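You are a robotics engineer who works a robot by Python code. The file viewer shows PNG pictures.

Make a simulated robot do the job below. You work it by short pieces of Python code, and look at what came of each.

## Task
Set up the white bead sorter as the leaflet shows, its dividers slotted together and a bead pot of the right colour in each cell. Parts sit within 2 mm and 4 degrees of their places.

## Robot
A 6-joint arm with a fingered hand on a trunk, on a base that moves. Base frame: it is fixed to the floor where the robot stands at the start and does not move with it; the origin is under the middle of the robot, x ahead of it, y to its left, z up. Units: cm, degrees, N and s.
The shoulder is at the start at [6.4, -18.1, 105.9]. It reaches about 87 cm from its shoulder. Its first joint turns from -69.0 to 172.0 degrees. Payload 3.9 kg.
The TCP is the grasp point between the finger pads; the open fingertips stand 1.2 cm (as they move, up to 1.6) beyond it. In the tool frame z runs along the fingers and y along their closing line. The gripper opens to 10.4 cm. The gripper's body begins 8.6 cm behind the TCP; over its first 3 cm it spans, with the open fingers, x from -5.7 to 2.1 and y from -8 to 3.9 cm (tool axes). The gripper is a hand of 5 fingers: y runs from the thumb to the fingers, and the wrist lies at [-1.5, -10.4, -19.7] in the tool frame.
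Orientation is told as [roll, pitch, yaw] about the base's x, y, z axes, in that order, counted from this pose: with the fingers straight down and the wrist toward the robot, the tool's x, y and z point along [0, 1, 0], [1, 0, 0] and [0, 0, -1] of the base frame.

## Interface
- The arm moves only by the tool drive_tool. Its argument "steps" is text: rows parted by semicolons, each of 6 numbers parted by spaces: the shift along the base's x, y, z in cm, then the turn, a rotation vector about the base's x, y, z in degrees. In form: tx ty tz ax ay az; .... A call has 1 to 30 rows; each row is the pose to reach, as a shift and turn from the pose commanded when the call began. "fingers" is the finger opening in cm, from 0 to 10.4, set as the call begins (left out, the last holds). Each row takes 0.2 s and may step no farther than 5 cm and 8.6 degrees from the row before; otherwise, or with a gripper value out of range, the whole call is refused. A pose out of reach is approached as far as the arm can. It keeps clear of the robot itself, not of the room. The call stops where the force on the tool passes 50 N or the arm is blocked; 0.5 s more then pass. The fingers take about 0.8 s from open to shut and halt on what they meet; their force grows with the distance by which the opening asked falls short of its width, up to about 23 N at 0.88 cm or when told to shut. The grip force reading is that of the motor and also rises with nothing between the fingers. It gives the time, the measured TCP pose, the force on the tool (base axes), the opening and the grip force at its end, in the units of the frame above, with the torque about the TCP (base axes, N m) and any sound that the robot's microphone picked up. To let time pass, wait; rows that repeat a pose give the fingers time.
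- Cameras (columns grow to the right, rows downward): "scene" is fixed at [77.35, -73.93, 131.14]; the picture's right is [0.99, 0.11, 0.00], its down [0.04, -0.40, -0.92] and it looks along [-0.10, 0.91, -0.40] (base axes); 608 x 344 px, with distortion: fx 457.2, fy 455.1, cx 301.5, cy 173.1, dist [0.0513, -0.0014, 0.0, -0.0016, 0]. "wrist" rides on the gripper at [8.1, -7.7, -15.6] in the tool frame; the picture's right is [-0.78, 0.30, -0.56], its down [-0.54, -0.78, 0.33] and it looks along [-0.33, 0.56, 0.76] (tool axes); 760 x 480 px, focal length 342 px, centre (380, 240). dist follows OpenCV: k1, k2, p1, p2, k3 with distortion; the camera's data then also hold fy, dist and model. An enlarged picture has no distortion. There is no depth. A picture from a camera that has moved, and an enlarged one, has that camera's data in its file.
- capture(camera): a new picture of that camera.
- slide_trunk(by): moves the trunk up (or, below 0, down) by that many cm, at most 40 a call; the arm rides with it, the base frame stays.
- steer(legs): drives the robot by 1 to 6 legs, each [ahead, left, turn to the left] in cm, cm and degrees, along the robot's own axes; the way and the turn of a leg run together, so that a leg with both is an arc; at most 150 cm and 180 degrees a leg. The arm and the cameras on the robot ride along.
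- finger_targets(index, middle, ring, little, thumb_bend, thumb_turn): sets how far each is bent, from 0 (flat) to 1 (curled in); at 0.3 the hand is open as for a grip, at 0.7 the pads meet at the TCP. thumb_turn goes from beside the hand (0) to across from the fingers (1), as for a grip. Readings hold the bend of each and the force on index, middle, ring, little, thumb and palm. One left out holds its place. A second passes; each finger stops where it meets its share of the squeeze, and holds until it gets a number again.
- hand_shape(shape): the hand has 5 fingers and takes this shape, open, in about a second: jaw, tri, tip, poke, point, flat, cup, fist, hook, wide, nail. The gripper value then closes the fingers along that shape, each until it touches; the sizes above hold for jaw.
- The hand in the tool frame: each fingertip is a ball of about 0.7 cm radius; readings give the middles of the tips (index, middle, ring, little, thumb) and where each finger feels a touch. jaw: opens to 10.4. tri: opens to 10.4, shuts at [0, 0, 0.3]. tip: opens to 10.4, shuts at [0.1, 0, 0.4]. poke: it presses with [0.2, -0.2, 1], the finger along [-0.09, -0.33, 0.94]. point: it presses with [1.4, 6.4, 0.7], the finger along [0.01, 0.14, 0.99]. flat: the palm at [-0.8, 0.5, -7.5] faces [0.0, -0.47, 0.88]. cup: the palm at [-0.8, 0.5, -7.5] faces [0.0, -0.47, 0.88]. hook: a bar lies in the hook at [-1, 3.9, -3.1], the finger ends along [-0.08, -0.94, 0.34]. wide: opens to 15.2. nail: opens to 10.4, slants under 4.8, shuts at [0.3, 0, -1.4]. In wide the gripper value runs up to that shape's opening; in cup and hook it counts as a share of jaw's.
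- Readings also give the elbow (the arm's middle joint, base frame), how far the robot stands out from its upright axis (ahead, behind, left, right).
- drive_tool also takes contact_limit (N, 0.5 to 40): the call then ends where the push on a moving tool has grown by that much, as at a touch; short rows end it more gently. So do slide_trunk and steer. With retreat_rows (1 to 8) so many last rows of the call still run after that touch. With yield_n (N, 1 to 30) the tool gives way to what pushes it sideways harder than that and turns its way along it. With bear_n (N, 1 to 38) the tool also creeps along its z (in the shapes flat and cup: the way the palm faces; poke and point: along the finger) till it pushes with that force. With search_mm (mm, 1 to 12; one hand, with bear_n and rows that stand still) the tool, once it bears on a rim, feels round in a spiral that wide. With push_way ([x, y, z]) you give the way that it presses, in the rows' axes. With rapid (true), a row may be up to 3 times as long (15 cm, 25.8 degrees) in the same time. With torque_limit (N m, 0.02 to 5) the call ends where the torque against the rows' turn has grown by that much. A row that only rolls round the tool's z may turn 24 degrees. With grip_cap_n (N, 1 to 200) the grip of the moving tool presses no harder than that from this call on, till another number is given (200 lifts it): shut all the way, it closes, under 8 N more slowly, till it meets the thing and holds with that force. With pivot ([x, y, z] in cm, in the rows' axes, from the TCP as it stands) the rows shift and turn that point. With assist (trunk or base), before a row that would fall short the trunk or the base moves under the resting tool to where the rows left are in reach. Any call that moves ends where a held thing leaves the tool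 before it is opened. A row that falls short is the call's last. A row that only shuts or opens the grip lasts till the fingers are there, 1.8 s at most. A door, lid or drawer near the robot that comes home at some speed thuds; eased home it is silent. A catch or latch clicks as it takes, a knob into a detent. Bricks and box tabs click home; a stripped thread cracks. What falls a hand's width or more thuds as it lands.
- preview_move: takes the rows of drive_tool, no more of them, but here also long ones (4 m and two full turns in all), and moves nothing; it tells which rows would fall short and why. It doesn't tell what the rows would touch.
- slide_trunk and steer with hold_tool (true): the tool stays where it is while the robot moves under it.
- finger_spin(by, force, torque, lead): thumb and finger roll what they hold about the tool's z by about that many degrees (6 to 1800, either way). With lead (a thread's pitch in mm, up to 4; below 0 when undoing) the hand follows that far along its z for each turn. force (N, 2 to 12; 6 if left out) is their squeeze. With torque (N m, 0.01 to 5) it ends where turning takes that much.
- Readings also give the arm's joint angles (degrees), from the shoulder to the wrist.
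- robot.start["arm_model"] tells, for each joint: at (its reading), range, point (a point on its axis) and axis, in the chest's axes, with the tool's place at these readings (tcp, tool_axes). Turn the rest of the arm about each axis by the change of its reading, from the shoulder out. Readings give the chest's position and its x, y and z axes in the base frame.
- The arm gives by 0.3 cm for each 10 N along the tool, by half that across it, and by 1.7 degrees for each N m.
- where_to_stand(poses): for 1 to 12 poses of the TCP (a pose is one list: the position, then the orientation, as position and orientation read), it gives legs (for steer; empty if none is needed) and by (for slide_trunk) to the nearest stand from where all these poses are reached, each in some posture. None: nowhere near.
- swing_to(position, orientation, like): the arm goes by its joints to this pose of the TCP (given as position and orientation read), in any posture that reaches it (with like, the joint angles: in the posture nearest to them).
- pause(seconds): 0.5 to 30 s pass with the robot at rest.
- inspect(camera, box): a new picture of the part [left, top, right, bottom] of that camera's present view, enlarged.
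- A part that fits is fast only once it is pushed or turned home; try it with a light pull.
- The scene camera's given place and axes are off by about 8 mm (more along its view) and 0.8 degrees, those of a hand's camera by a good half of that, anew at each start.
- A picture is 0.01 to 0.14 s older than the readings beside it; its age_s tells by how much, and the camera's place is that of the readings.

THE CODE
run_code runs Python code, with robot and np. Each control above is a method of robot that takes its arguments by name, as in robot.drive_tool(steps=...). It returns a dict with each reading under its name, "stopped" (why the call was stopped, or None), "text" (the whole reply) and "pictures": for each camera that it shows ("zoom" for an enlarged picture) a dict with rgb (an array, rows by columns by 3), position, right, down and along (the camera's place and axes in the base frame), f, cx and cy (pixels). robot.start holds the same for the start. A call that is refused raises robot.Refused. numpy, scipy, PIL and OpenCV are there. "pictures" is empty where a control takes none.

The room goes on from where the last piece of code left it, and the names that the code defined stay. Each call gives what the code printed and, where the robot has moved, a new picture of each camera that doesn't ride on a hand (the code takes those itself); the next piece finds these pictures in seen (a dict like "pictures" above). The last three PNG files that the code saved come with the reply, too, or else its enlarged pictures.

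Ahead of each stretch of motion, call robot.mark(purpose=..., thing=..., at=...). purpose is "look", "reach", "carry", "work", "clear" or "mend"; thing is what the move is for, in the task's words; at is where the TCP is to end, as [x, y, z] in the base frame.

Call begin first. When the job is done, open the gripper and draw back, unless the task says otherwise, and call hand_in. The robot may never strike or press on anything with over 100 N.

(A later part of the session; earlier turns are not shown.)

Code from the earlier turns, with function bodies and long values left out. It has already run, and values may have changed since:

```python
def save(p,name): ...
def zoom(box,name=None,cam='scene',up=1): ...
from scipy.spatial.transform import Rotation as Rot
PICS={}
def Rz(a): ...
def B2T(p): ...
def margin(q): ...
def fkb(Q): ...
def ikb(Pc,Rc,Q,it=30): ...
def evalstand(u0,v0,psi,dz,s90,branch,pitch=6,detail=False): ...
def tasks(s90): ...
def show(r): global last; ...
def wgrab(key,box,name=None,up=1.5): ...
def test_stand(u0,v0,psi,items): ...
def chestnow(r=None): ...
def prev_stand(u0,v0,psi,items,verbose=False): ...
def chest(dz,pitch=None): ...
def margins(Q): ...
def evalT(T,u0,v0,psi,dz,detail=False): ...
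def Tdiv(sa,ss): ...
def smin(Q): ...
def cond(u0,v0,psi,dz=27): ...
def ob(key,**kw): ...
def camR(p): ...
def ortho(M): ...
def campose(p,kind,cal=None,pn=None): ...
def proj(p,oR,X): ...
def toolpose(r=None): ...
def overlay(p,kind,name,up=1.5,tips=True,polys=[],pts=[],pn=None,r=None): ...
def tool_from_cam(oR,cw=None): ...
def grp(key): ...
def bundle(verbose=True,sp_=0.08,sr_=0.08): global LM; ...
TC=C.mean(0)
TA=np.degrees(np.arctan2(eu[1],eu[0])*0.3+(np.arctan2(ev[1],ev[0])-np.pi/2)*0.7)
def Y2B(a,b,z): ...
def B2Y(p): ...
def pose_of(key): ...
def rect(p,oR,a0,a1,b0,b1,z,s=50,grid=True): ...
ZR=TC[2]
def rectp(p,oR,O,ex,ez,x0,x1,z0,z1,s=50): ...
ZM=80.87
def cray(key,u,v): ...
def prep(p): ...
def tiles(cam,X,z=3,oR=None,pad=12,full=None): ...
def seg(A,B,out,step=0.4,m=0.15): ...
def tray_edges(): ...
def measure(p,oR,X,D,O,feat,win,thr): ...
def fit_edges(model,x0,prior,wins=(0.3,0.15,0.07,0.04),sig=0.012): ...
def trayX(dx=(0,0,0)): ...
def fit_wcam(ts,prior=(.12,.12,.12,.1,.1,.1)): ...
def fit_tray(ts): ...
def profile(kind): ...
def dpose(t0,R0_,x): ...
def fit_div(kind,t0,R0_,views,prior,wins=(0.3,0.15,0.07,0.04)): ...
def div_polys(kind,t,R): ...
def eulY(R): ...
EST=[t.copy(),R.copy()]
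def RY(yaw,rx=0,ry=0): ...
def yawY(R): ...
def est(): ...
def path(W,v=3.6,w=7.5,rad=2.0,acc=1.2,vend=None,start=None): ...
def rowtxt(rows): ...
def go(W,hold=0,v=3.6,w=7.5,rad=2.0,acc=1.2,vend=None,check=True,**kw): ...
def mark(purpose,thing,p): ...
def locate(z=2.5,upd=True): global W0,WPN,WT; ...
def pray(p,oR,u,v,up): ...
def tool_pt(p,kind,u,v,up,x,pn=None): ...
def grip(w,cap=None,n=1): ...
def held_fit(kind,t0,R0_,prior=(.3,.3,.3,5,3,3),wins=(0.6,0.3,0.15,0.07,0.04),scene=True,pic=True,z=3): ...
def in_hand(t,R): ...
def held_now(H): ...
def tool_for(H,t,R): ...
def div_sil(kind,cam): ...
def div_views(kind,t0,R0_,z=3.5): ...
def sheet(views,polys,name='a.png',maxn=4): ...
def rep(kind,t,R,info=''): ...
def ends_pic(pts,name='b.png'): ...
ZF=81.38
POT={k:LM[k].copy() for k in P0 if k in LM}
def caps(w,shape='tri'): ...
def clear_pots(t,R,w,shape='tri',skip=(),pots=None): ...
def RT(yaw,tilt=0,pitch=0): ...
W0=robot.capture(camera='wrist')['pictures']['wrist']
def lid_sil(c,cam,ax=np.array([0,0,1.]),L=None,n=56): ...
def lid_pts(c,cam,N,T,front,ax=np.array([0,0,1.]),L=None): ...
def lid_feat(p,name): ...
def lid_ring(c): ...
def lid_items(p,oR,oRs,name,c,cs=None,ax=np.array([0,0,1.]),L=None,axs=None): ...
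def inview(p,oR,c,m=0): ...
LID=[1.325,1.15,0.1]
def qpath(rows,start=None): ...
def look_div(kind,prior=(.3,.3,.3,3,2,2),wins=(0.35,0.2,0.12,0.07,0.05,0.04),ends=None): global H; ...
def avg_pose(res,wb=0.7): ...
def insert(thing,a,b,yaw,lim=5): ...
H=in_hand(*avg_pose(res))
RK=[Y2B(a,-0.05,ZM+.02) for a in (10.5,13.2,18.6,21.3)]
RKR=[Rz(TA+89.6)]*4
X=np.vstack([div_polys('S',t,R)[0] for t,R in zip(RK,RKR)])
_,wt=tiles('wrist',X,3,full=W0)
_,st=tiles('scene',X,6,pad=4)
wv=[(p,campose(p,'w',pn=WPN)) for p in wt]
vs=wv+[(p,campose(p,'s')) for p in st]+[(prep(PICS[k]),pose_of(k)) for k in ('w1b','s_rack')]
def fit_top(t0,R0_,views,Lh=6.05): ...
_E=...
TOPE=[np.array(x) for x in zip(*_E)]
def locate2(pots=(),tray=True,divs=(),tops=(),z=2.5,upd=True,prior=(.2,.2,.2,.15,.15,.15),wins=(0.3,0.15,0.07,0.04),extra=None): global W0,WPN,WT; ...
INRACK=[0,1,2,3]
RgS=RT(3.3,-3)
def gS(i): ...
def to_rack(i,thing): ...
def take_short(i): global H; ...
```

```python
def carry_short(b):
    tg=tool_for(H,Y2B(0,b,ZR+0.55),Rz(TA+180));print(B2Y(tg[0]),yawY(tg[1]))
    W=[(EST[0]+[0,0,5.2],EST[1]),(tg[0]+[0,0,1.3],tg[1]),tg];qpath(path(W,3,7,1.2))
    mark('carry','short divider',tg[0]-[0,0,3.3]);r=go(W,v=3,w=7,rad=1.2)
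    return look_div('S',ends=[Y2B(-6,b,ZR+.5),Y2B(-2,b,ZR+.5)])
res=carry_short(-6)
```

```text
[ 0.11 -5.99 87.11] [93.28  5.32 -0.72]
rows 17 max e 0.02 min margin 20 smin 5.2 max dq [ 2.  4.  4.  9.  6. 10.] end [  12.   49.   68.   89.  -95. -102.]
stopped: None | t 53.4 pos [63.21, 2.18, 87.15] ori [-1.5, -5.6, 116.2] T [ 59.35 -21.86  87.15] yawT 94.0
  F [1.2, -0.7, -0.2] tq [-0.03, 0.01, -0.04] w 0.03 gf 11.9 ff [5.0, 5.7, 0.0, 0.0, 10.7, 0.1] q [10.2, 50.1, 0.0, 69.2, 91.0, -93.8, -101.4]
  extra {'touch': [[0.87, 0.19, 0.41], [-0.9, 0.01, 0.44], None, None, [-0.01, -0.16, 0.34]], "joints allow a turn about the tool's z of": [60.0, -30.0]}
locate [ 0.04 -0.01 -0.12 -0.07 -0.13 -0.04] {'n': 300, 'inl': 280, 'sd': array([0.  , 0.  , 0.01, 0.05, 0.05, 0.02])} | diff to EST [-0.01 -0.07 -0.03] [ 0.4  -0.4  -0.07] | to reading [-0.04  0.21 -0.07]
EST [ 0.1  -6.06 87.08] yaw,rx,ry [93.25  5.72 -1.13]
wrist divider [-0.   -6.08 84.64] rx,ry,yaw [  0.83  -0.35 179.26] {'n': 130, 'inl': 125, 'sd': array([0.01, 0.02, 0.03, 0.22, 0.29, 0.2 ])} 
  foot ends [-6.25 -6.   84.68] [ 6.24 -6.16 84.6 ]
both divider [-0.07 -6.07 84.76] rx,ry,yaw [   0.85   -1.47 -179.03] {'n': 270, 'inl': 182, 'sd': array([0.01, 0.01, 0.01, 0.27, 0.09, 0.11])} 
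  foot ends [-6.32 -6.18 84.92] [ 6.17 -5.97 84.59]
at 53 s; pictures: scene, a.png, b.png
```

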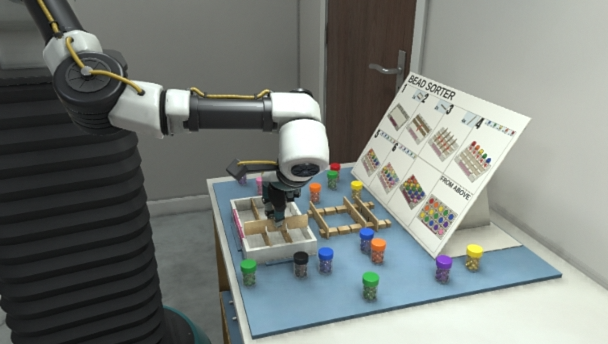

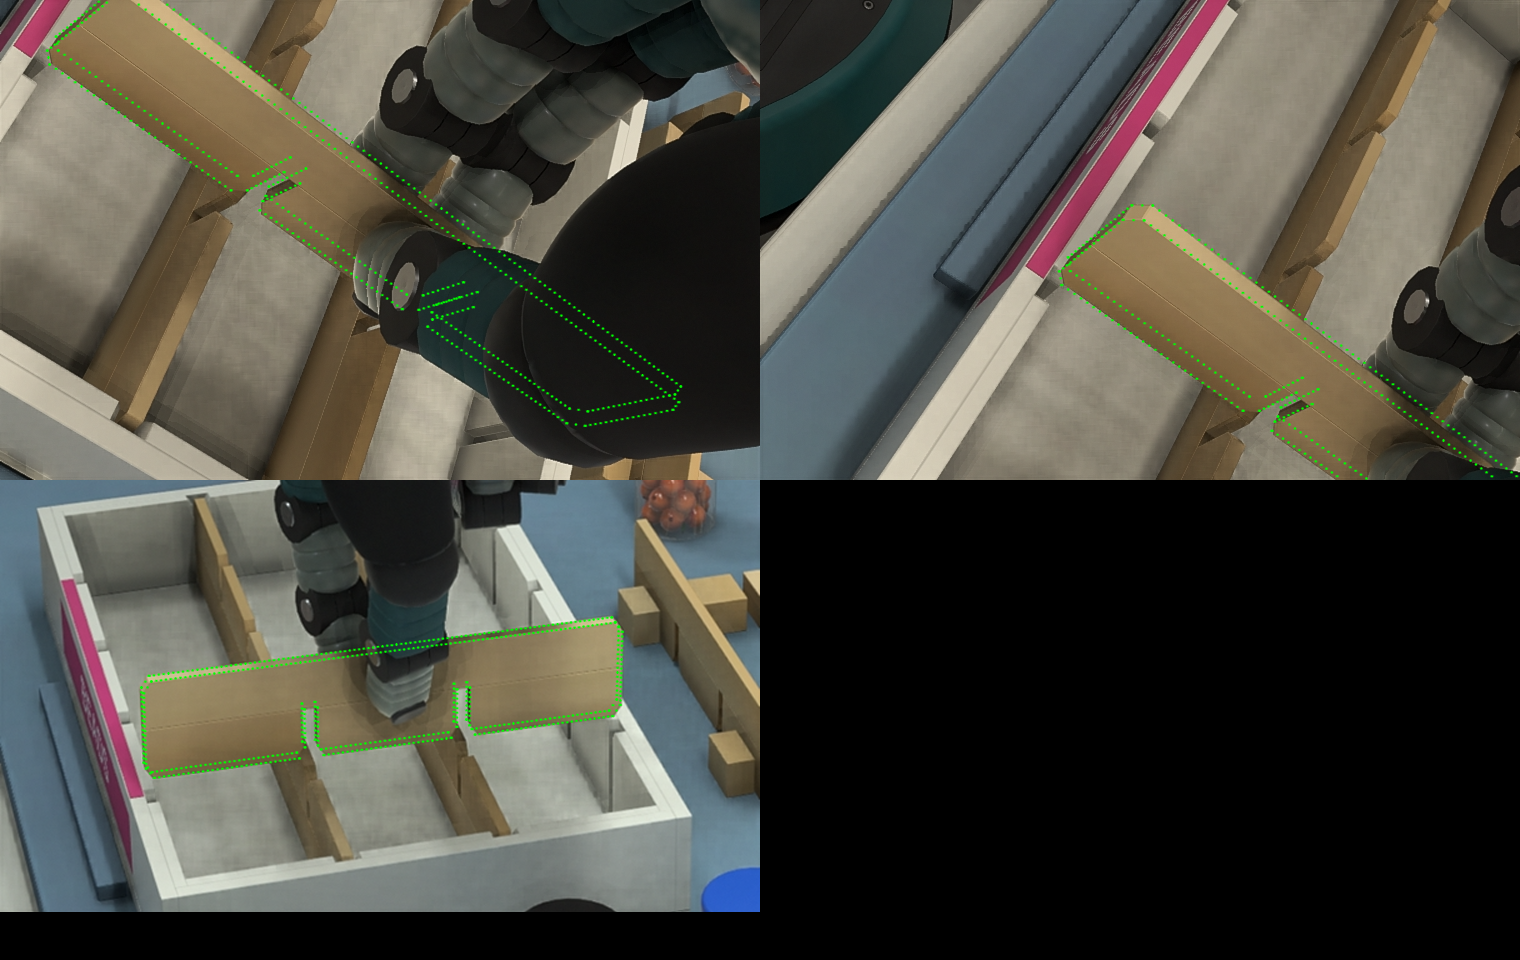

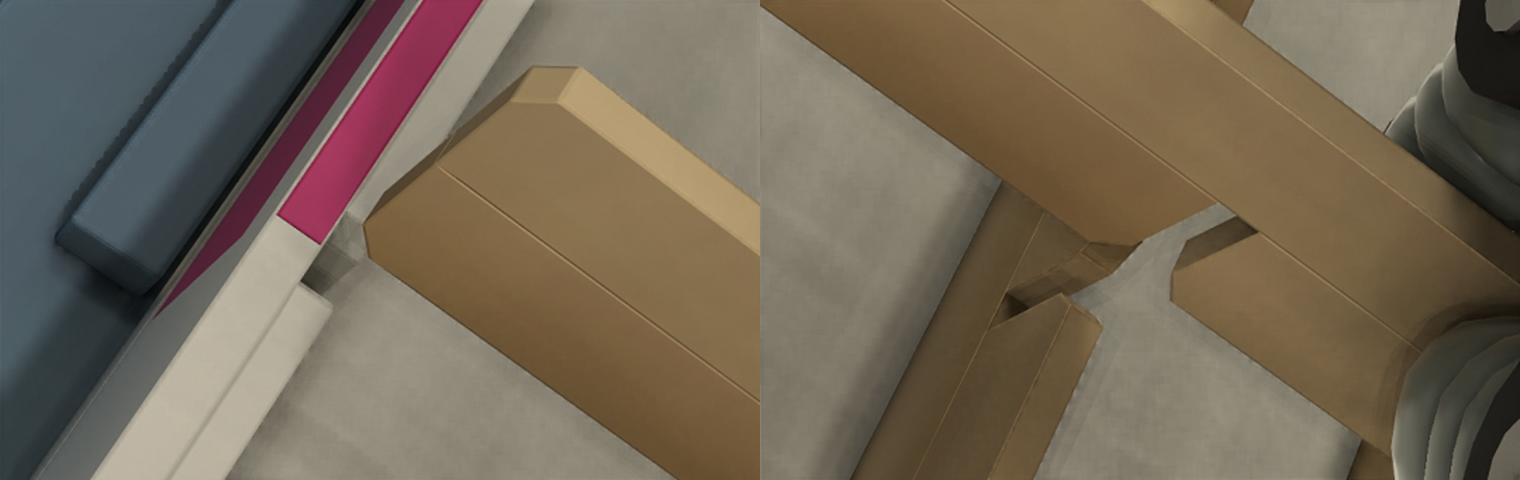

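```python
def spose(p,x=None):
    x=SPN if x is None else x
    o,R=campose(p,'s');Q=Rot.from_rotvec(np.radians(x[3:6])).as_matrix();return TC+Q@(o-TC)+x[:3],Q@R
def dil(X,D,O,cam,d):
    m=np.cross(X-cam,D);m/=np.linalg.norm(m,axis=1)[:,None];m*=np.sign((m*O).sum(1))[:,None];return X+d*m
TX=trayX();sv0=[prep(PICS[k]) for k in ('s_tray','s_far','s_rack','s_near','s_rt')]+[p for p in st]
def model(x,xs):
    it=[]
    for p in sv0[:5]:
        oR=spose(p,x);it.append((p,oR,dil(*TX,oR[0],x[6]),TX[1],TX[2],'lum',0.015))
        for k in POT:
            if inview(p,oR,POT[k]): it.append(lid_items(p,oR,spose(p,xs),k,POT[k],L=(LID[0]+x[7],LID[1]+2*x[7],LID[2])))
    return it
x,info=fit_edges(model,np.zeros(8),(.2,.2,.2,.2,.2,.2,.05,.05),(0.15,0.1,0.07),sig=0.02);print(x.round(3).tolist(),info)
x2,info=fit_edges(lambda x,xs:[(p,spose(p,x),dil(*TX,spose(p,x)[0],x[6]),TX[1],TX[2],'lum',0.015) for p in sv0[:1]],np.zeros(7),(.2,.2,.2,.2,.2,.2,.05),(0.15,0.1,0.07),sig=0.02);print(x2.round(3).tolist(),info)
SPN=x2[:6]
def fit_div2(kind,t0,R0_,wv,sv,prior,wins=(0.25,0.15,0.08,0.06)):
    cache={};views=wv+sv
    def model(x,xs):
        key=xs.tobytes()
        if key not in cache:
            t,R=dpose(t0,R0_,xs);cache[key]=[div_sil(kind,R.T@(v[0][1][0]-t)) if v else None for v in (wv,sv)]
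        t,R=dpose(t0,R0_,x);it=[]
        for j,v in enumerate((wv,sv)):
            if not v: continue
            X,D,O=cache[key][j];X=X@R.T+t;D=D@R.T;O=O@R.T;X=dil(X,D,O,v[0][1][0],x[6+j])
            if j: X=X+v[0][1][1][:,:2]@x[8:10]
            it+=[(p,oR,X,D,O,'wood',0.03) for p,oR in v]
        return it
    x,info=fit_edges(model,np.zeros(10),tuple(prior)+(.03,.03,.02,.02),wins,sig=0.018);info['nuis']=x[6:].round(3).tolist();del info['sd'];return (*dpose(t0,R0_,x),info)
wv,sv=div_views('S',*res['wrist']);sv=[(p,spose(p)) for p,_ in sv]
for nm,a_,b_ in [('wrist',wv,[]),('both',wv,sv)]:
  for k in ('wrist','both'):
    a=fit_div2('S',*res[k],a_,b_,(.3,.3,.3,3,2,2));print(nm,end=' ');rep('S',*a)
sheet(wv[:1]+sv,div_polys('S',*a[:2]))
```

```text
[0.006, 0.018, -0.008, -0.03, -0.001, 0.004, 0.013, -0.002] {'n': 1691, 'inl': 1589, 'sd': array([0.  , 0.01, 0.01, 0.01, 0.01, 0.01, 0.  , 0.  ])}
[-0.016, 0.163, -0.101, -0.064, 0.031, 0.058, 0.01] {'n': 259, 'inl': 259, 'sd': array([0.01, 0.05, 0.03, 0.04, 0.05, 0.03, 0.  ])}
wrist divider [-0.03 -6.12 84.68] rx,ry,yaw [  1.27  -0.62 179.42] {'n': 106, 'inl': 105, 'nuis': [-0.012, 0.0, 0.0, 0.0]} 
  foot ends [-6.28 -6.06 84.75] [ 6.22 -6.18 84.61]
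wrist divider [-0.04 -6.12 84.69] rx,ry,yaw [  1.28  -0.75 179.51] {'n': 106, 'inl': 105, 'nuis': [-0.012, 0.0, 0.0, 0.0]} 
  foot ends [-6.29 -6.07 84.77] [ 6.21 -6.18 84.61]
both divider [-0.06 -6.15 84.75] rx,ry,yaw [  1.86  -0.84 179.94] {'n': 255, 'inl': 240, 'nuis': [-0.02, -0.028, -0.011, -0.018]} 
  foot ends [-6.31 -6.14 84.84] [ 6.19 -6.16 84.66]
both divider [-0.06 -6.15 84.76] rx,ry,yaw [  1.94  -0.88 180.  ] {'n': 255, 'inl': 242, 'nuis': [-0.02, -0.027, -0.009, -0.016]} 
  foot ends [-6.31 -6.15 84.85] [ 6.19 -6.15 84.66]
at 53 s; pictures: a.png
```

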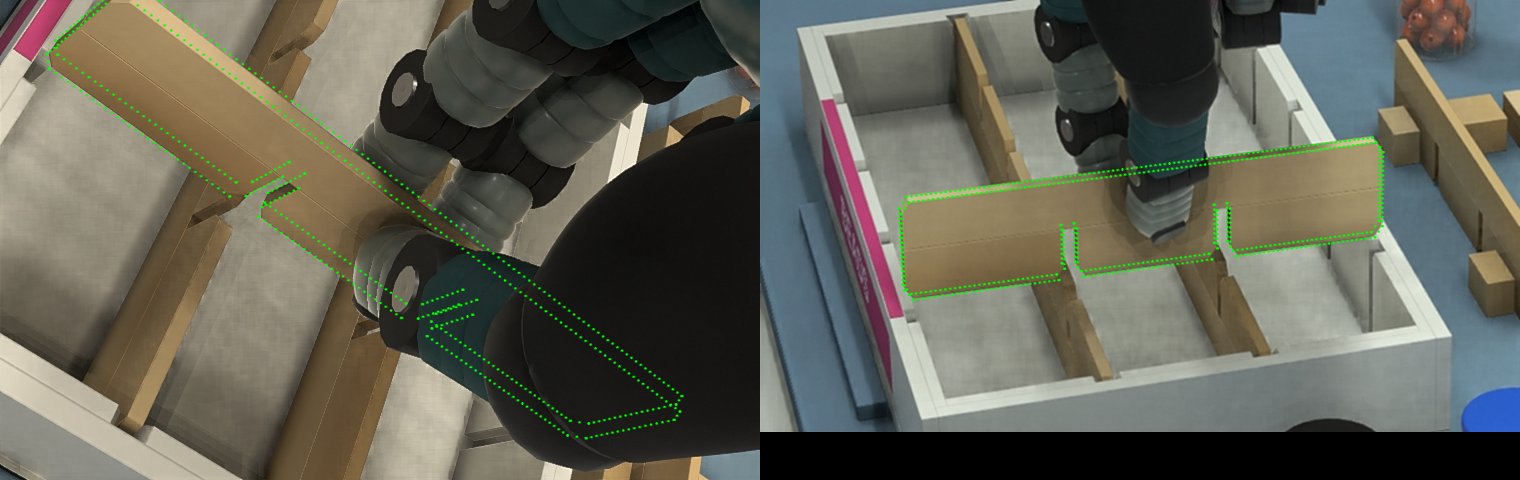

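```python
def look_div(kind,prior=(.3,.3,.3,3,2,2),wins=(0.35,0.25,0.15,0.08,0.06),ends=None):
    locate2()
    wv,sv=div_views(kind,*held_now(H));sv=[(p,spose(p)) for p,_ in sv]
    a=fit_div2(kind,*held_now(H),wv,sv,prior,wins);rep(kind,*a)
    sheet(wv[:1]+sv[-1:],div_polys(kind,*a[:2]))
    if ends: ends_pic(ends)
    return a[:2]
H=in_hand(*a[:2])
r=insert('short divider',0,-6.02,180)
a=look_div('S',prior=(.1,.1,.3,2,1,.5),ends=[Y2B(-6,-6,ZR),Y2B(-2,-6,ZR)])
```

```text
stopped: None | t 56.3 pos [63.23, 2.3, 83.79] ori [-2.5, -7.6, 116.5] T [ 59.41 -21.76  83.79] yawT 94.3
  F [-0.3, -1.1, 1.6] tq [-0.02, 0.0, -0.02] w 0.03 gf 12.3 ff [5.0, 6.6, 0.0, 0.1, 11.8, 0.0] q [14.9, 45.6, 0.0, 58.5, 86.9, -94.7, -109.6]
  extra {'touch': [[0.98, 0.03, 0.3], [-0.9, 0.04, 0.32], None, None, [-0.12, -0.14, 0.26]], "joints allow a turn about the tool's z of": [70.0, -40.0]}
locate [ 0.16  0.09 -0.13 -0.04 -0.14  0.06] {'n': 269, 'inl': 261, 'sd': array([0.  , 0.01, 0.01, 0.04, 0.04, 0.02])} | diff to EST [0.09 0.08 0.08] [ 0.07 -0.08  0.24] | to reading [ 0.01  0.24 -0.1 ]
EST [ 0.22 -5.92 83.69] yaw,rx,ry [93.59  7.74 -2.06]
divider [ 0.03 -6.08 81.63] rx,ry,yaw [  -2.94   -0.27 -179.8 ] {'n': 104, 'inl': 88, 'nuis': [0.028, -0.082, -0.001, -0.013]} 
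  foot ends [-6.22 -6.1  81.66] [ 6.28 -6.06 81.6 ]
at 56 s; pictures: scene, a.png, b.png
```

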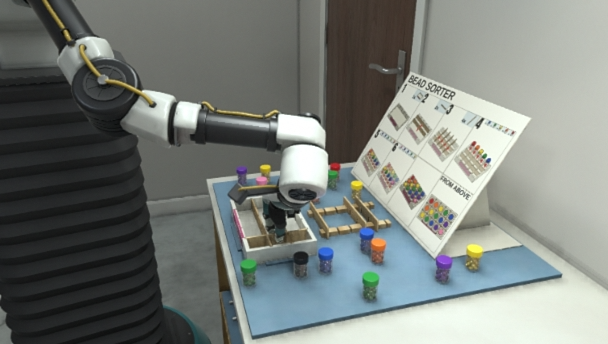

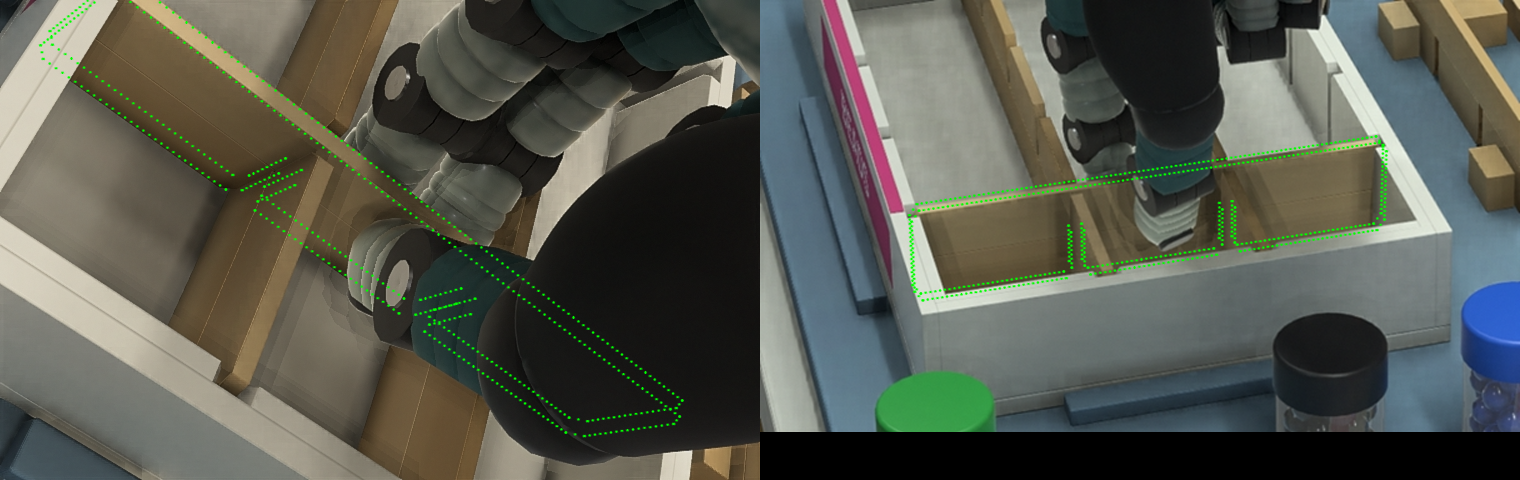

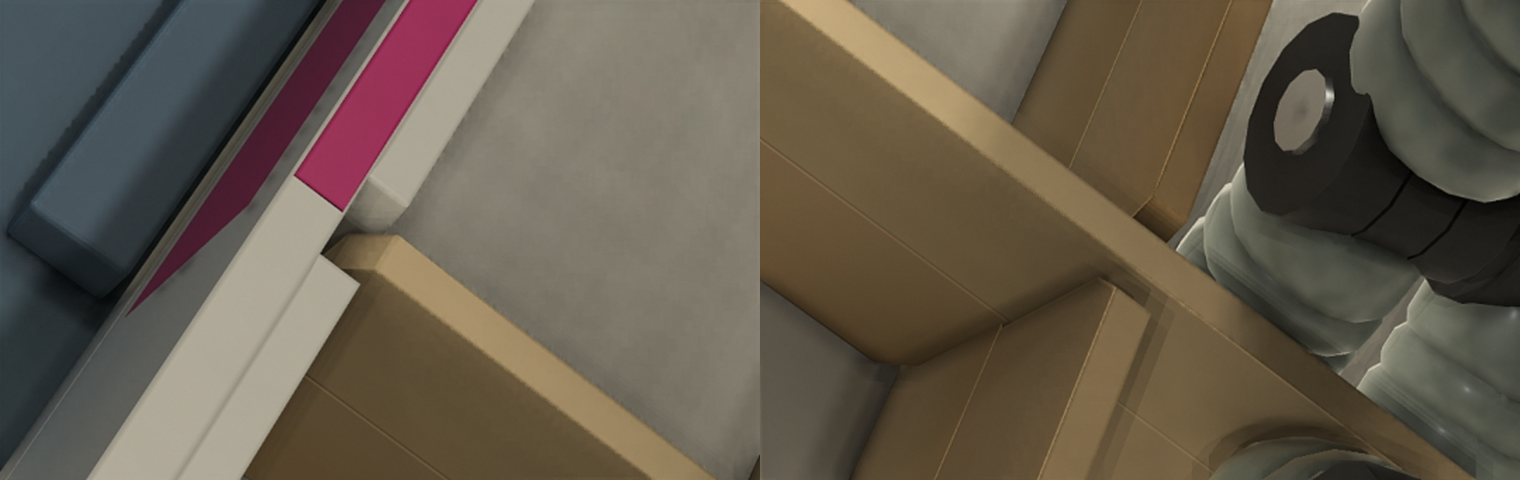

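```python
RgS=RT(3.3,-5)
def to_rack(i,thing):
    mark('clear',thing,EST[0]+[0,0,3]);grip(1.0)
    W=[(EST[0]+[0,0,3.8],EST[1]),(gS(i)+[0,0,4.3],RgS),(gS(i)+[0,0,2.0],RgS)];qpath(path(W,3.6,7.5,1.2))
    mark('reach','short divider',gS(i));r=go(W,rad=1.2);print(r['fingertips'])
    locate2(['orange1','yellow2','green1'],True,tops=INRACK)
    p=robot.inspect(camera='wrist',box=[240,200,500,400])['pictures']['zoom']
    overlay(p,'w','b.png',1,polys=[div_polys('S',RK[j],RKR[j])[1] for j in INRACK],pn=WPN)
to_rack(0,'short divider')
save(zoom([222,188,325,262]),'a.png')
```

```text
stopped: None | t 57.6 pos [63.17, 2.47, 83.66] ori [-2.5, -7.6, 116.5] T [ 59.42 -21.58  83.66] yawT 94.3
  F [0.6, 0.1, -0.8] tq [0.03, 0.02, -0.02] w 1.03 gf 0.0 ff [0.1, 0.1, 0.1, 0.0, 0.0, 0.1] q [14.9, 45.5, 0.0, 58.4, 86.8, -94.7, -109.7]
  extra {'mean force': [-0.04, 0.05, 0.66], "joints allow a turn about the tool's z of": [70.0, -40.0]}
  tips [[0.92, 1.12, 0.39], [-0.99, 1.16, 0.43], [-2.49, -0.57, -5.89], [-3.64, -0.74, -6.51], [-0.08, -1.13, 0.29]]
rows 16 max e 0.01 min margin 20 smin 4.7 max dq [ 3.  4.  6. 11.  7. 12.] end [ -1.  31.  92.  26. -49.   8.]
stopped: None | t 61.2 pos [70.4, 11.67, 85.42] ori [0.1, -4.9, 26.3] T [ 69.59 -15.8   85.42] yawT 4.1
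  F [0.5, 0.7, 0.5] tq [0.01, 0.04, -0.01] w 1.03 gf 0.0 ff [0.1, 0.1, 0.0, 0.0, 0.0, 0.0] q [-2.1, 31.6, 0.0, 93.3, 26.1, -49.1, 8.3]
  extra {"joints allow a turn about the tool's z of": [170.0, -110.0]}
[[0.92, 1.12, 0.39], [-0.99, 1.16, 0.43], [-2.47, -0.74, -5.49], [-3.66, -0.78, -6.17], [-0.08, -1.13, 0.29]]
locate [-0.09  0.12  0.02  0.22  0.2   0.11] {'n': 763, 'inl': 621, 'sd': array([0.  , 0.  , 0.01, 0.02, 0.03, 0.01])} | diff to EST [-0.16 -0.07  0.01] [0.55 0.26 0.23] | to reading [-0.03  0.07 -0.02]
EST [10.43 -0.25 85.4 ] yaw,rx,ry [ 3.54  0.86 -4.73]
at 61 s; pictures: scene, b.png, a.png
```

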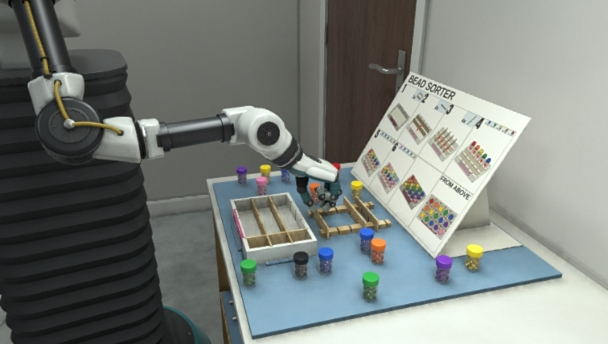

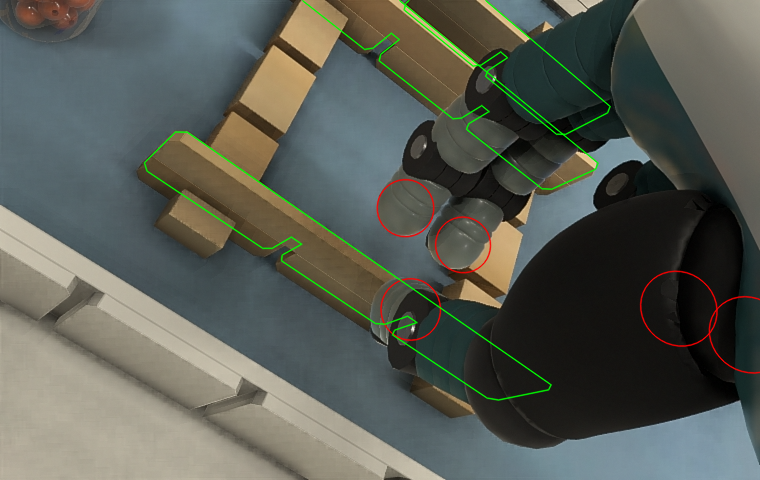

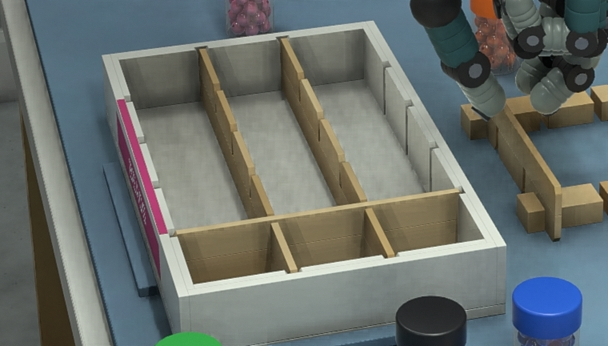

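```python
def take_short(i):
    global H
    mark('reach','short divider',gS(i))
    r=go([(gS(i)+[0,0,1.2],RgS),(gS(i),RgS)],v=0.8,acc=0.4,rad=.3,contact_limit=4)
    if r['stopped']: return False
    r=grip(0,12);INRACK.remove(i)
    locate2(['orange1','yellow2','green1'],True,tops=INRACK)
    wv,sv=div_views('S',RK[i],RKR[i]);sv=[(p,spose(p)) for p,_ in sv]
    a=fit_div2('S',RK[i],RKR[i],wv,sv,(.1,.2,.1,3,.5,1.5));rep('S',*a)
    H=in_hand(*a[:2]);print(H[0]);return r['finger forces'][4]>5 and min(r['finger forces'][:2])>1.5
if take_short(0): a=carry_short(-2)
```

```text
stopped: None | t 62.6 pos [70.5, 11.74, 83.42] ori [-0.4, -5.2, 26.0] T [ 69.71 -15.77  83.42] yawT 3.8
  F [0.4, -0.9, -0.3] tq [0.0, 0.02, -0.03] w 1.03 gf 0.0 ff [0.0, 0.0, 0.1, 0.0, 0.0, 0.0] q [-1.2, 29.2, 0.0, 89.5, 24.3, -46.3, 6.6]
  extra {"joints allow a turn about the tool's z of": [160.0, -100.0]}
stopped: None | t 63.6 pos [70.48, 11.73, 83.4] ori [-0.3, -5.2, 26.0] T [ 69.69 -15.77  83.4 ] yawT 3.8
  F [0.5, 0.2, 0.6] tq [-0.03, -0.04, 0.0] w 0.0 gf 12.5 ff [4.9, 5.4, 0.1, 0.0, 10.5, 0.0] q [-1.2, 29.2, 0.0, 89.5, 24.2, -46.3, 6.7]
  extra {'mean force': [-0.09, -0.1, 0.02], 'touch': [[0.9, 0.19, 0.39], [-0.92, -0.07, 0.42], None, None, [-0.05, -0.15, 0.33]], "joints allow a turn about the tool's z of": [160.0, -100.0]}
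  tips [[0.9, 0.58, 0.4], [-0.94, 0.5, 0.44], [-2.54, -0.76, -5.82], [-3.61, -0.83, -6.47], [-0.01, -0.69, 0.28]]
locate [ 0.    0.11 -0.03  0.29  0.13  0.02] {'n': 478, 'inl': 405, 'sd': array([0.01, 0.01, 0.02, 0.04, 0.06, 0.01])} | diff to EST [-0.   -0.02 -0.01] [ 0.02 -0.16 -0.23] | to reading [ 0.03  0.09 -0.02]
EST [10.58 -0.2  83.38] yaw,rx,ry [ 3.08  0.29 -5.15]
divider [10.55 -0.04 80.95] rx,ry,yaw [ 0.99 -0.29 90.04] {'n': 171, 'inl': 153, 'nuis': [-0.003, -0.022, -0.002, -0.013]} 
  foot ends [10.55  6.21 80.98] [10.55 -6.29 80.92]
[ 0.16 -0.24  2.41]
[ 0.15 -2.01 87.14] [93.04  6.14 -0.01]
rows 17 max e 0.02 min margin 22 smin 6.0 max dq [ 2.  4.  4.  9.  6. 10.] end [  8.  47.  76.  90. -93. -95.]
stopped: None | t 67.5 pos [61.64, 6.1, 87.21] ori [-0.7, -6.3, 116.1] T [ 59.38 -17.64  87.21] yawT 93.9
  F [-0.2, 1.4, -0.4] tq [0.04, -0.01, -0.01] w 0.0 gf 12.3 ff [5.2, 6.1, 0.0, 0.0, 11.4, 0.0] q [7.7, 48.1, 0.0, 76.9, 90.5, -92.0, -94.8]
  extra {'touch': [[0.86, 0.14, 0.47], [-0.8, -0.04, 0.28], None, None, [0.05, -0.07, 0.33]], "joints allow a turn about the tool's z of": [200.0, -30.0]}
locate [ 0.06 -0.05 -0.07 -0.03 -0.09 -0.02] {'n': 263, 'inl': 243, 'sd': array([0.  , 0.  , 0.01, 0.06, 0.04, 0.02])} | diff to EST [ 0.09  0.11 -0.06] [ 0.14 -0.31  0.03] | to reading [ 0.01  0.14 -0.13]
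EST [ 0.24 -1.9  87.08] yaw,rx,ry [93.11  6.28 -0.31]
divider [ 0.13 -1.94 84.64] rx,ry,yaw [   0.42    1.76 -178.71] {'n': 286, 'inl': 273, 'nuis': [-0.016, -0.03, -0.0, -0.015]} 
  foot ends [-6.12 -2.08 84.45] [ 6.37 -1.8  84.84]
at 67 s; pictures: scene, a.png, b.png
```

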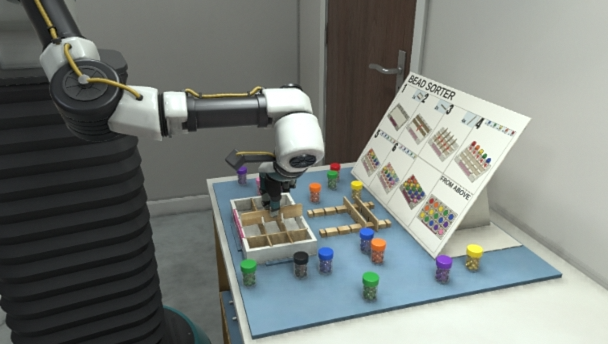

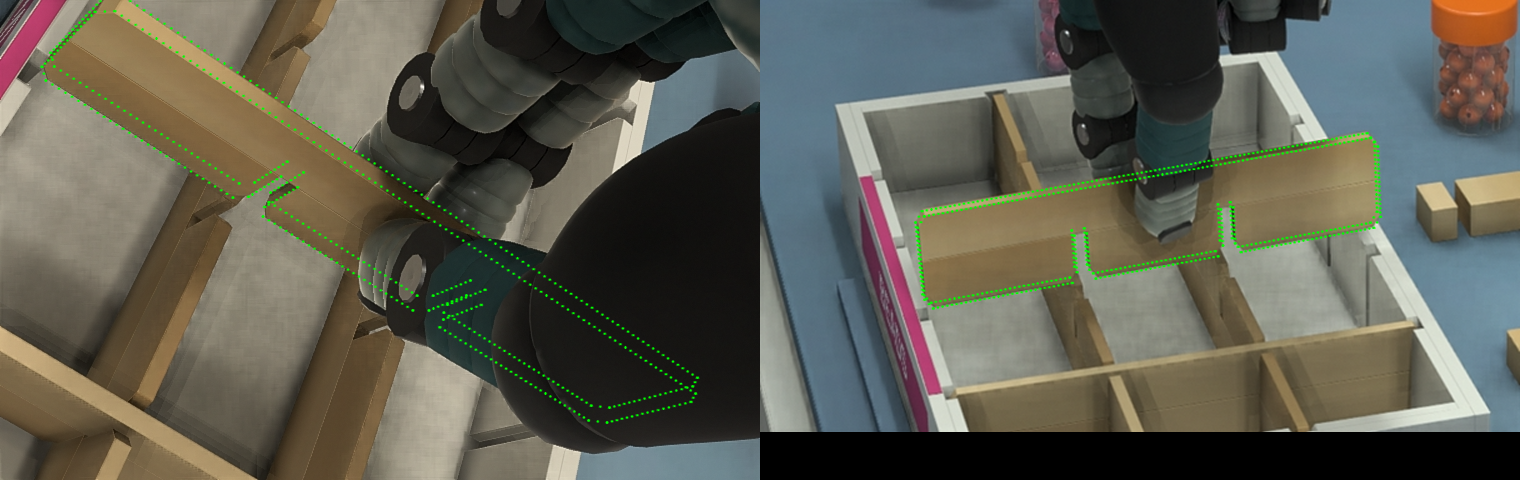

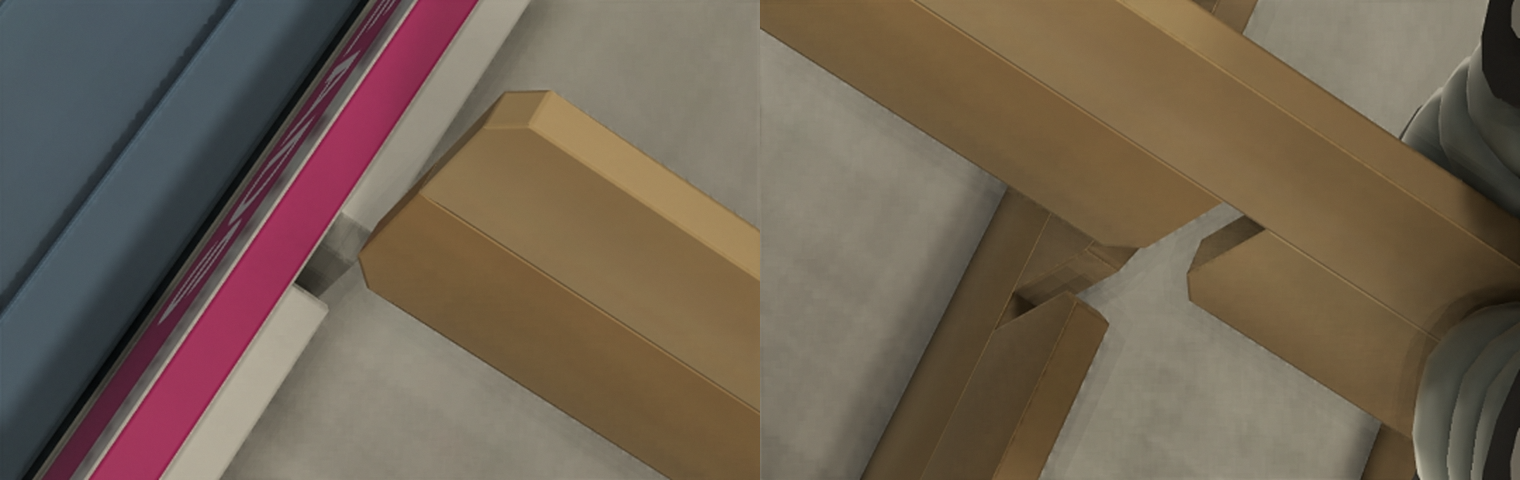

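```python
def seat(b):
    locate2();t0=Y2B(0,b,ZF);R_=Rz(TA+180)
    wv,sv=div_views('S',t0+[0,0,1.3],R_);sv=[(p,spose(p)) for p,_ in sv]
    X,D,O=TOPE
    def model(x,xs):
        t,R=dpose(t0,R_,x);return [(p,oR,dil(X@R.T+t,D@R.T,O@R.T,oR[0],x[6]),D@R.T,O@R.T,'lum',0.015) for p,oR in wv]+[(p,oR,dil(X@R.T+t,D@R.T,O@R.T,oR[0],-.025)[X[:,1]<-.1],(D@R.T)[X[:,1]<-.1],(O@R.T)[X[:,1]<-.1],'wood',0.03) for p,oR in sv]
    x,info=fit_edges(model,np.zeros(7),(.03,.03,.3,.01,1,.2,.02),(.2,.12,.07));t,R=dpose(t0,R_,x);rep('S',t,R,(info['n'],info['inl']))
    sheet(wv[:1]+sv[-1:],[]);ends_pic([Y2B(-6,b,ZR),Y2B(-2,b,ZR)]);return t,R
H=in_hand(*a)
r=insert('short divider',-0.03,-2.04,180)
_=seat(-2)
```

```text
stopped: None | t 70.2 pos [61.65, 5.94, 83.82] ori [1.0, -6.5, 114.4] T [ 59.32 -17.79  83.82] yawT 92.2
  F [0.3, 0.0, 1.4] tq [-0.01, 0.01, 0.0] w 0.0 gf 11.9 ff [5.4, 6.3, 0.0, 0.1, 11.5, 0.0] q [11.2, 43.5, 0.0, 68.6, 85.4, -92.9, -98.4]
  extra {'touch': [[0.8, 0.06, 0.38], [-0.83, 0.0, 0.27], None, None, [-0.03, -0.2, 0.27]], "joints allow a turn about the tool's z of": [220.0, -30.0]}
locate [ 0.11  0.04 -0.15 -0.09 -0.18  0.03] {'n': 248, 'inl': 245, 'sd': array([0.  , 0.  , 0.01, 0.05, 0.04, 0.02])} | diff to EST [0.09 0.08 0.07] [-0.27 -0.11 -0.19] | to reading [ 0.08  0.25 -0.03]
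EST [ 0.25 -1.94 83.79] yaw,rx,ry [91.46  6.43  1.16]
divider [ 0.04 -2.04 81.4 ] rx,ry,yaw [  -0.     -0.32 -179.89] (87, 74) 
  foot ends [-6.21 -2.05 81.44] [ 6.29 -2.03 81.37]
at 70 s; pictures: scene, a.png, b.png
```

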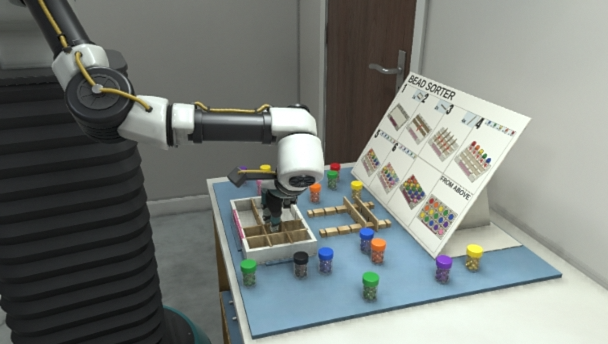

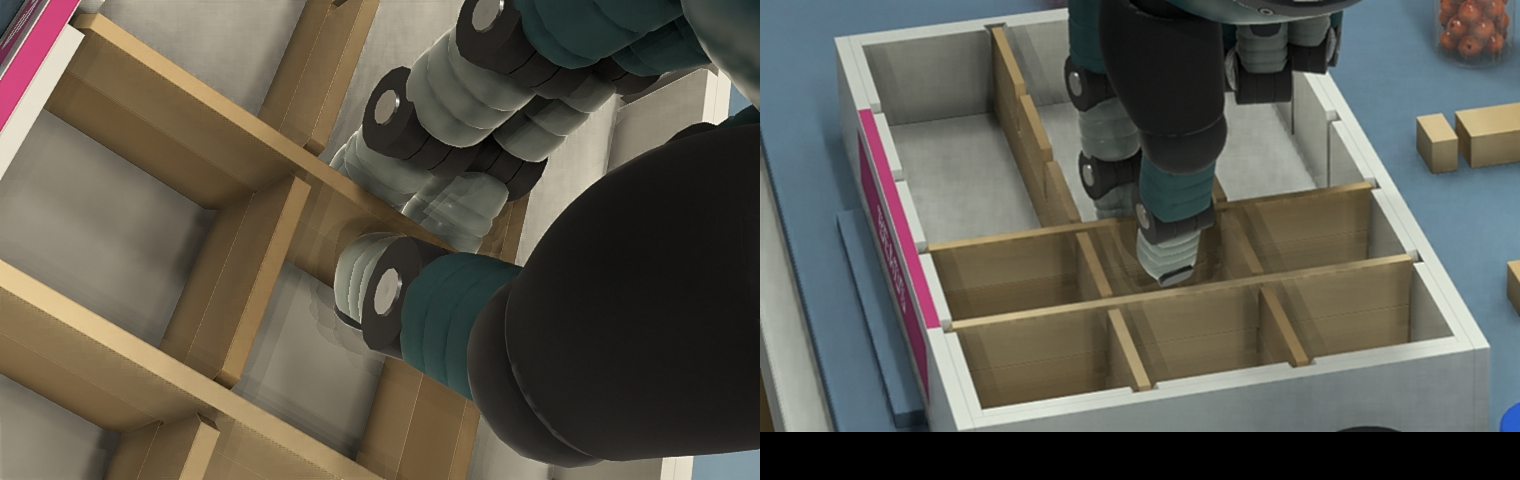

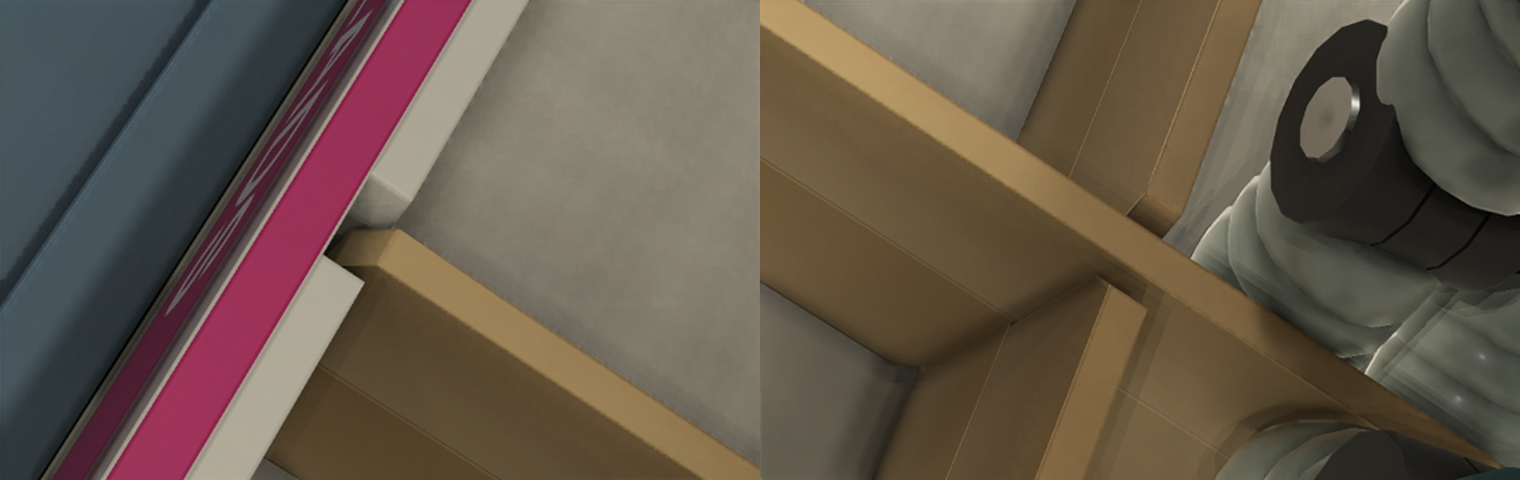

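```python
to_rack(3,'short divider')
```

```text
stopped: None | t 71.5 pos [61.69, 5.83, 83.73] ori [1.0, -6.5, 114.4] T [ 59.32 -17.91  83.73] yawT 92.2
  F [0.4, 0.9, 0.3] tq [0.02, -0.02, 0.05] w 0.91 gf 0.1 ff [0.0, 0.1, 0.0, 0.0, 0.0, 0.1] q [11.2, 43.5, 0.0, 68.3, 85.3, -92.9, -98.6]
  extra {'mean force': [0.35, 0.29, 0.72], "joints allow a turn about the tool's z of": [220.0, -30.0]}
  tips [[0.84, 1.18, 0.42], [-0.77, 1.26, 0.32], [-2.49, -0.74, -5.81], [-3.71, -0.73, -6.32], [-0.01, -1.27, 0.32]]
rows 16 max e 0.01 min margin 22 smin 5.8 max dq [3. 3. 5. 9. 5. 8.] end [ 24.  23.  64.  26. -48.  -7.]
stopped: None | t 75.3 pos [80.55, 15.83, 85.34] ori [0.0, -5.2, 26.3] T [ 80.56 -15.78  85.34] yawT 4.1
  F [0.4, 0.5, 0.2] tq [-0.03, 0.01, 0.0] w 0.92 gf 0.1 ff [0.1, 0.0, 0.0, 0.0, 0.1, 0.0] q [23.0, 23.8, 0.0, 65.1, 26.3, -47.9, -6.9]
  extra {"joints allow a turn about the tool's z of": [100.0, -40.0]}
[[0.84, 1.18, 0.42], [-0.77, 1.26, 0.32], [-2.51, -0.66, -5.6], [-3.59, -0.75, -6.17], [-0.01, -1.27, 0.32]]
locate [ 0.01  0.18 -0.02  0.35 -0.22  0.05] {'n': 363, 'inl': 315, 'sd': array([0.01, 0.01, 0.01, 0.06, 0.08, 0.03])} | diff to EST [ 0.02 -0.09 -0.23] [ 0.34 -0.38  0.  ] | to reading [ 0.01  0.18 -0.19]
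EST [21.44 -0.25 85.15] yaw,rx,ry [ 3.32  0.63 -5.37]
at 75 s; pictures: scene, b.png
```

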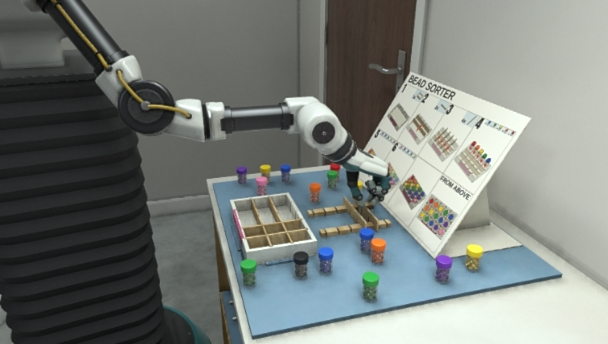

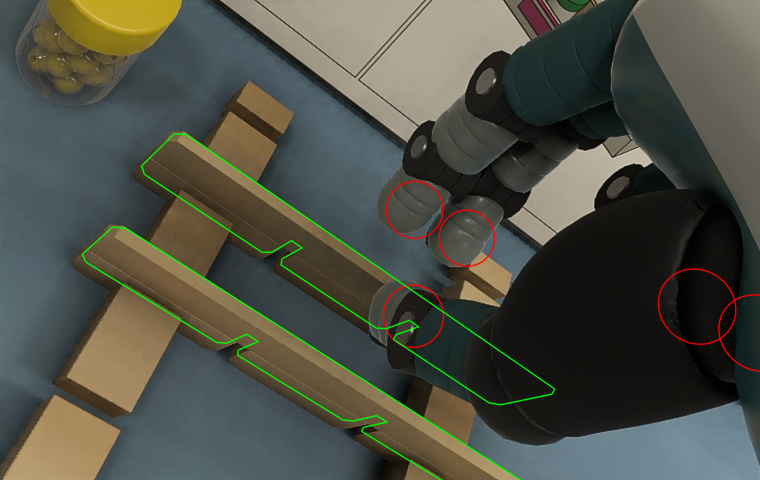

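```python
if take_short(3): a=carry_short(2)
```

```text
stopped: None | t 76.8 pos [80.35, 15.94, 83.5] ori [-0.2, -4.7, 26.3] T [ 80.42 -15.6   83.5 ] yawT 4.1
  F [-0.4, 0.3, -0.2] tq [0.01, 0.03, 0.01] w 0.92 gf 0.1 ff [0.0, 0.1, 0.1, 0.1, 0.1, 0.1] q [23.8, 22.7, 0.0, 61.2, 25.9, -45.4, -8.5]
  extra {"joints allow a turn about the tool's z of": [90.0, -40.0]}
stopped: None | t 79.0 pos [80.41, 15.86, 83.62] ori [-0.2, -4.8, 26.3] T [ 80.44 -15.7   83.62] yawT 4.1
  F [1.0, 0.6, -0.8] tq [0.02, 0.01, -0.02] w 0.04 gf 11.9 ff [7.0, 4.9, 0.0, 0.0, 11.0, 0.1] q [23.6, 22.8, 0.0, 61.6, 25.8, -45.5, -8.3]
  extra {'mean force': [0.35, 0.1, 0.13], 'touch': [[0.93, 0.11, 0.41], [-0.89, -0.03, 0.31], None, None, [-0.03, -0.3, 0.31]], "joints allow a turn about the tool's z of": [90.0, -40.0]}
  tips [[0.83, 0.63, 0.33], [-0.82, 0.43, 0.41], [-2.42, -0.49, -6.5], [-3.71, -0.52, -6.93], [-0.02, -0.64, 0.27]]
locate [ 0.1   0.19 -0.1   0.31 -0.23  0.01] {'n': 357, 'inl': 315, 'sd': array([0.  , 0.01, 0.01, 0.06, 0.07, 0.02])} | diff to EST [-0.05  0.03  0.13] [-0.09 -0.22 -0.01] | to reading [ 0.06  0.22 -0.11]
EST [21.38 -0.14 83.51] yaw,rx,ry [ 3.3   0.2  -5.21]
divider [21.42 -0.03 80.92] rx,ry,yaw [-0.68 -0.11 89.99] {'n': 162, 'inl': 153, 'nuis': [-0.002, -0.002, -0.005, 0.003]} 
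  foot ends [21.42  6.22 80.93] [21.42 -6.28 80.91]
[ 0.1  -0.19  2.58]
[ 0.1   1.99 87.31] [93.31  4.53  0.09]
rows 17 max e 0.02 min margin 23 smin 6.7 max dq [3. 3. 6. 8. 4. 7.] end [  6.  45.  85.  86. -91. -88.]
stopped: None | t 83.7 pos [59.89, 9.58, 87.32] ori [-0.5, -4.1, 116.5] T [ 59.07 -13.76  87.32] yawT 94.3
  F [0.3, -0.2, 0.4] tq [0.03, -0.02, 0.0] w 0.04 gf 11.4 ff [6.1, 5.5, 0.0, 0.0, 11.7, 0.0] q [4.5, 45.9, 0.0, 86.8, 86.5, -89.8, -87.1]
  extra {'touch': [[0.85, 0.09, 0.4], [-0.91, 0.04, 0.31], None, None, [-0.17, -0.27, 0.32]], "joints allow a turn about the tool's z of": [200.0, -30.0]}
locate [ 0.11  0.14 -0.16 -0.08 -0.02 -0.03] {'n': 158, 'inl': 148, 'sd': array([0.01, 0.03, 0.02, 0.08, 0.09, 0.03])} | diff to EST [-0.07  0.08  0.02] [-0.41 -0.39  0.14] | to reading [0.06 0.23 0.01]
EST [ 0.03  2.07 87.33] yaw,rx,ry [93.48  4.12 -0.29]
divider [-0.13  1.93 84.78] rx,ry,yaw [   2.35   -2.01 -175.31] {'n': 288, 'inl': 265, 'nuis': [-0.017, -0.015, -0.017, 0.008]} 
  foot ends [-6.35  1.42 84.99] [ 6.1   2.44 84.56]
at 84 s; pictures: scene, a.png, b.png
```

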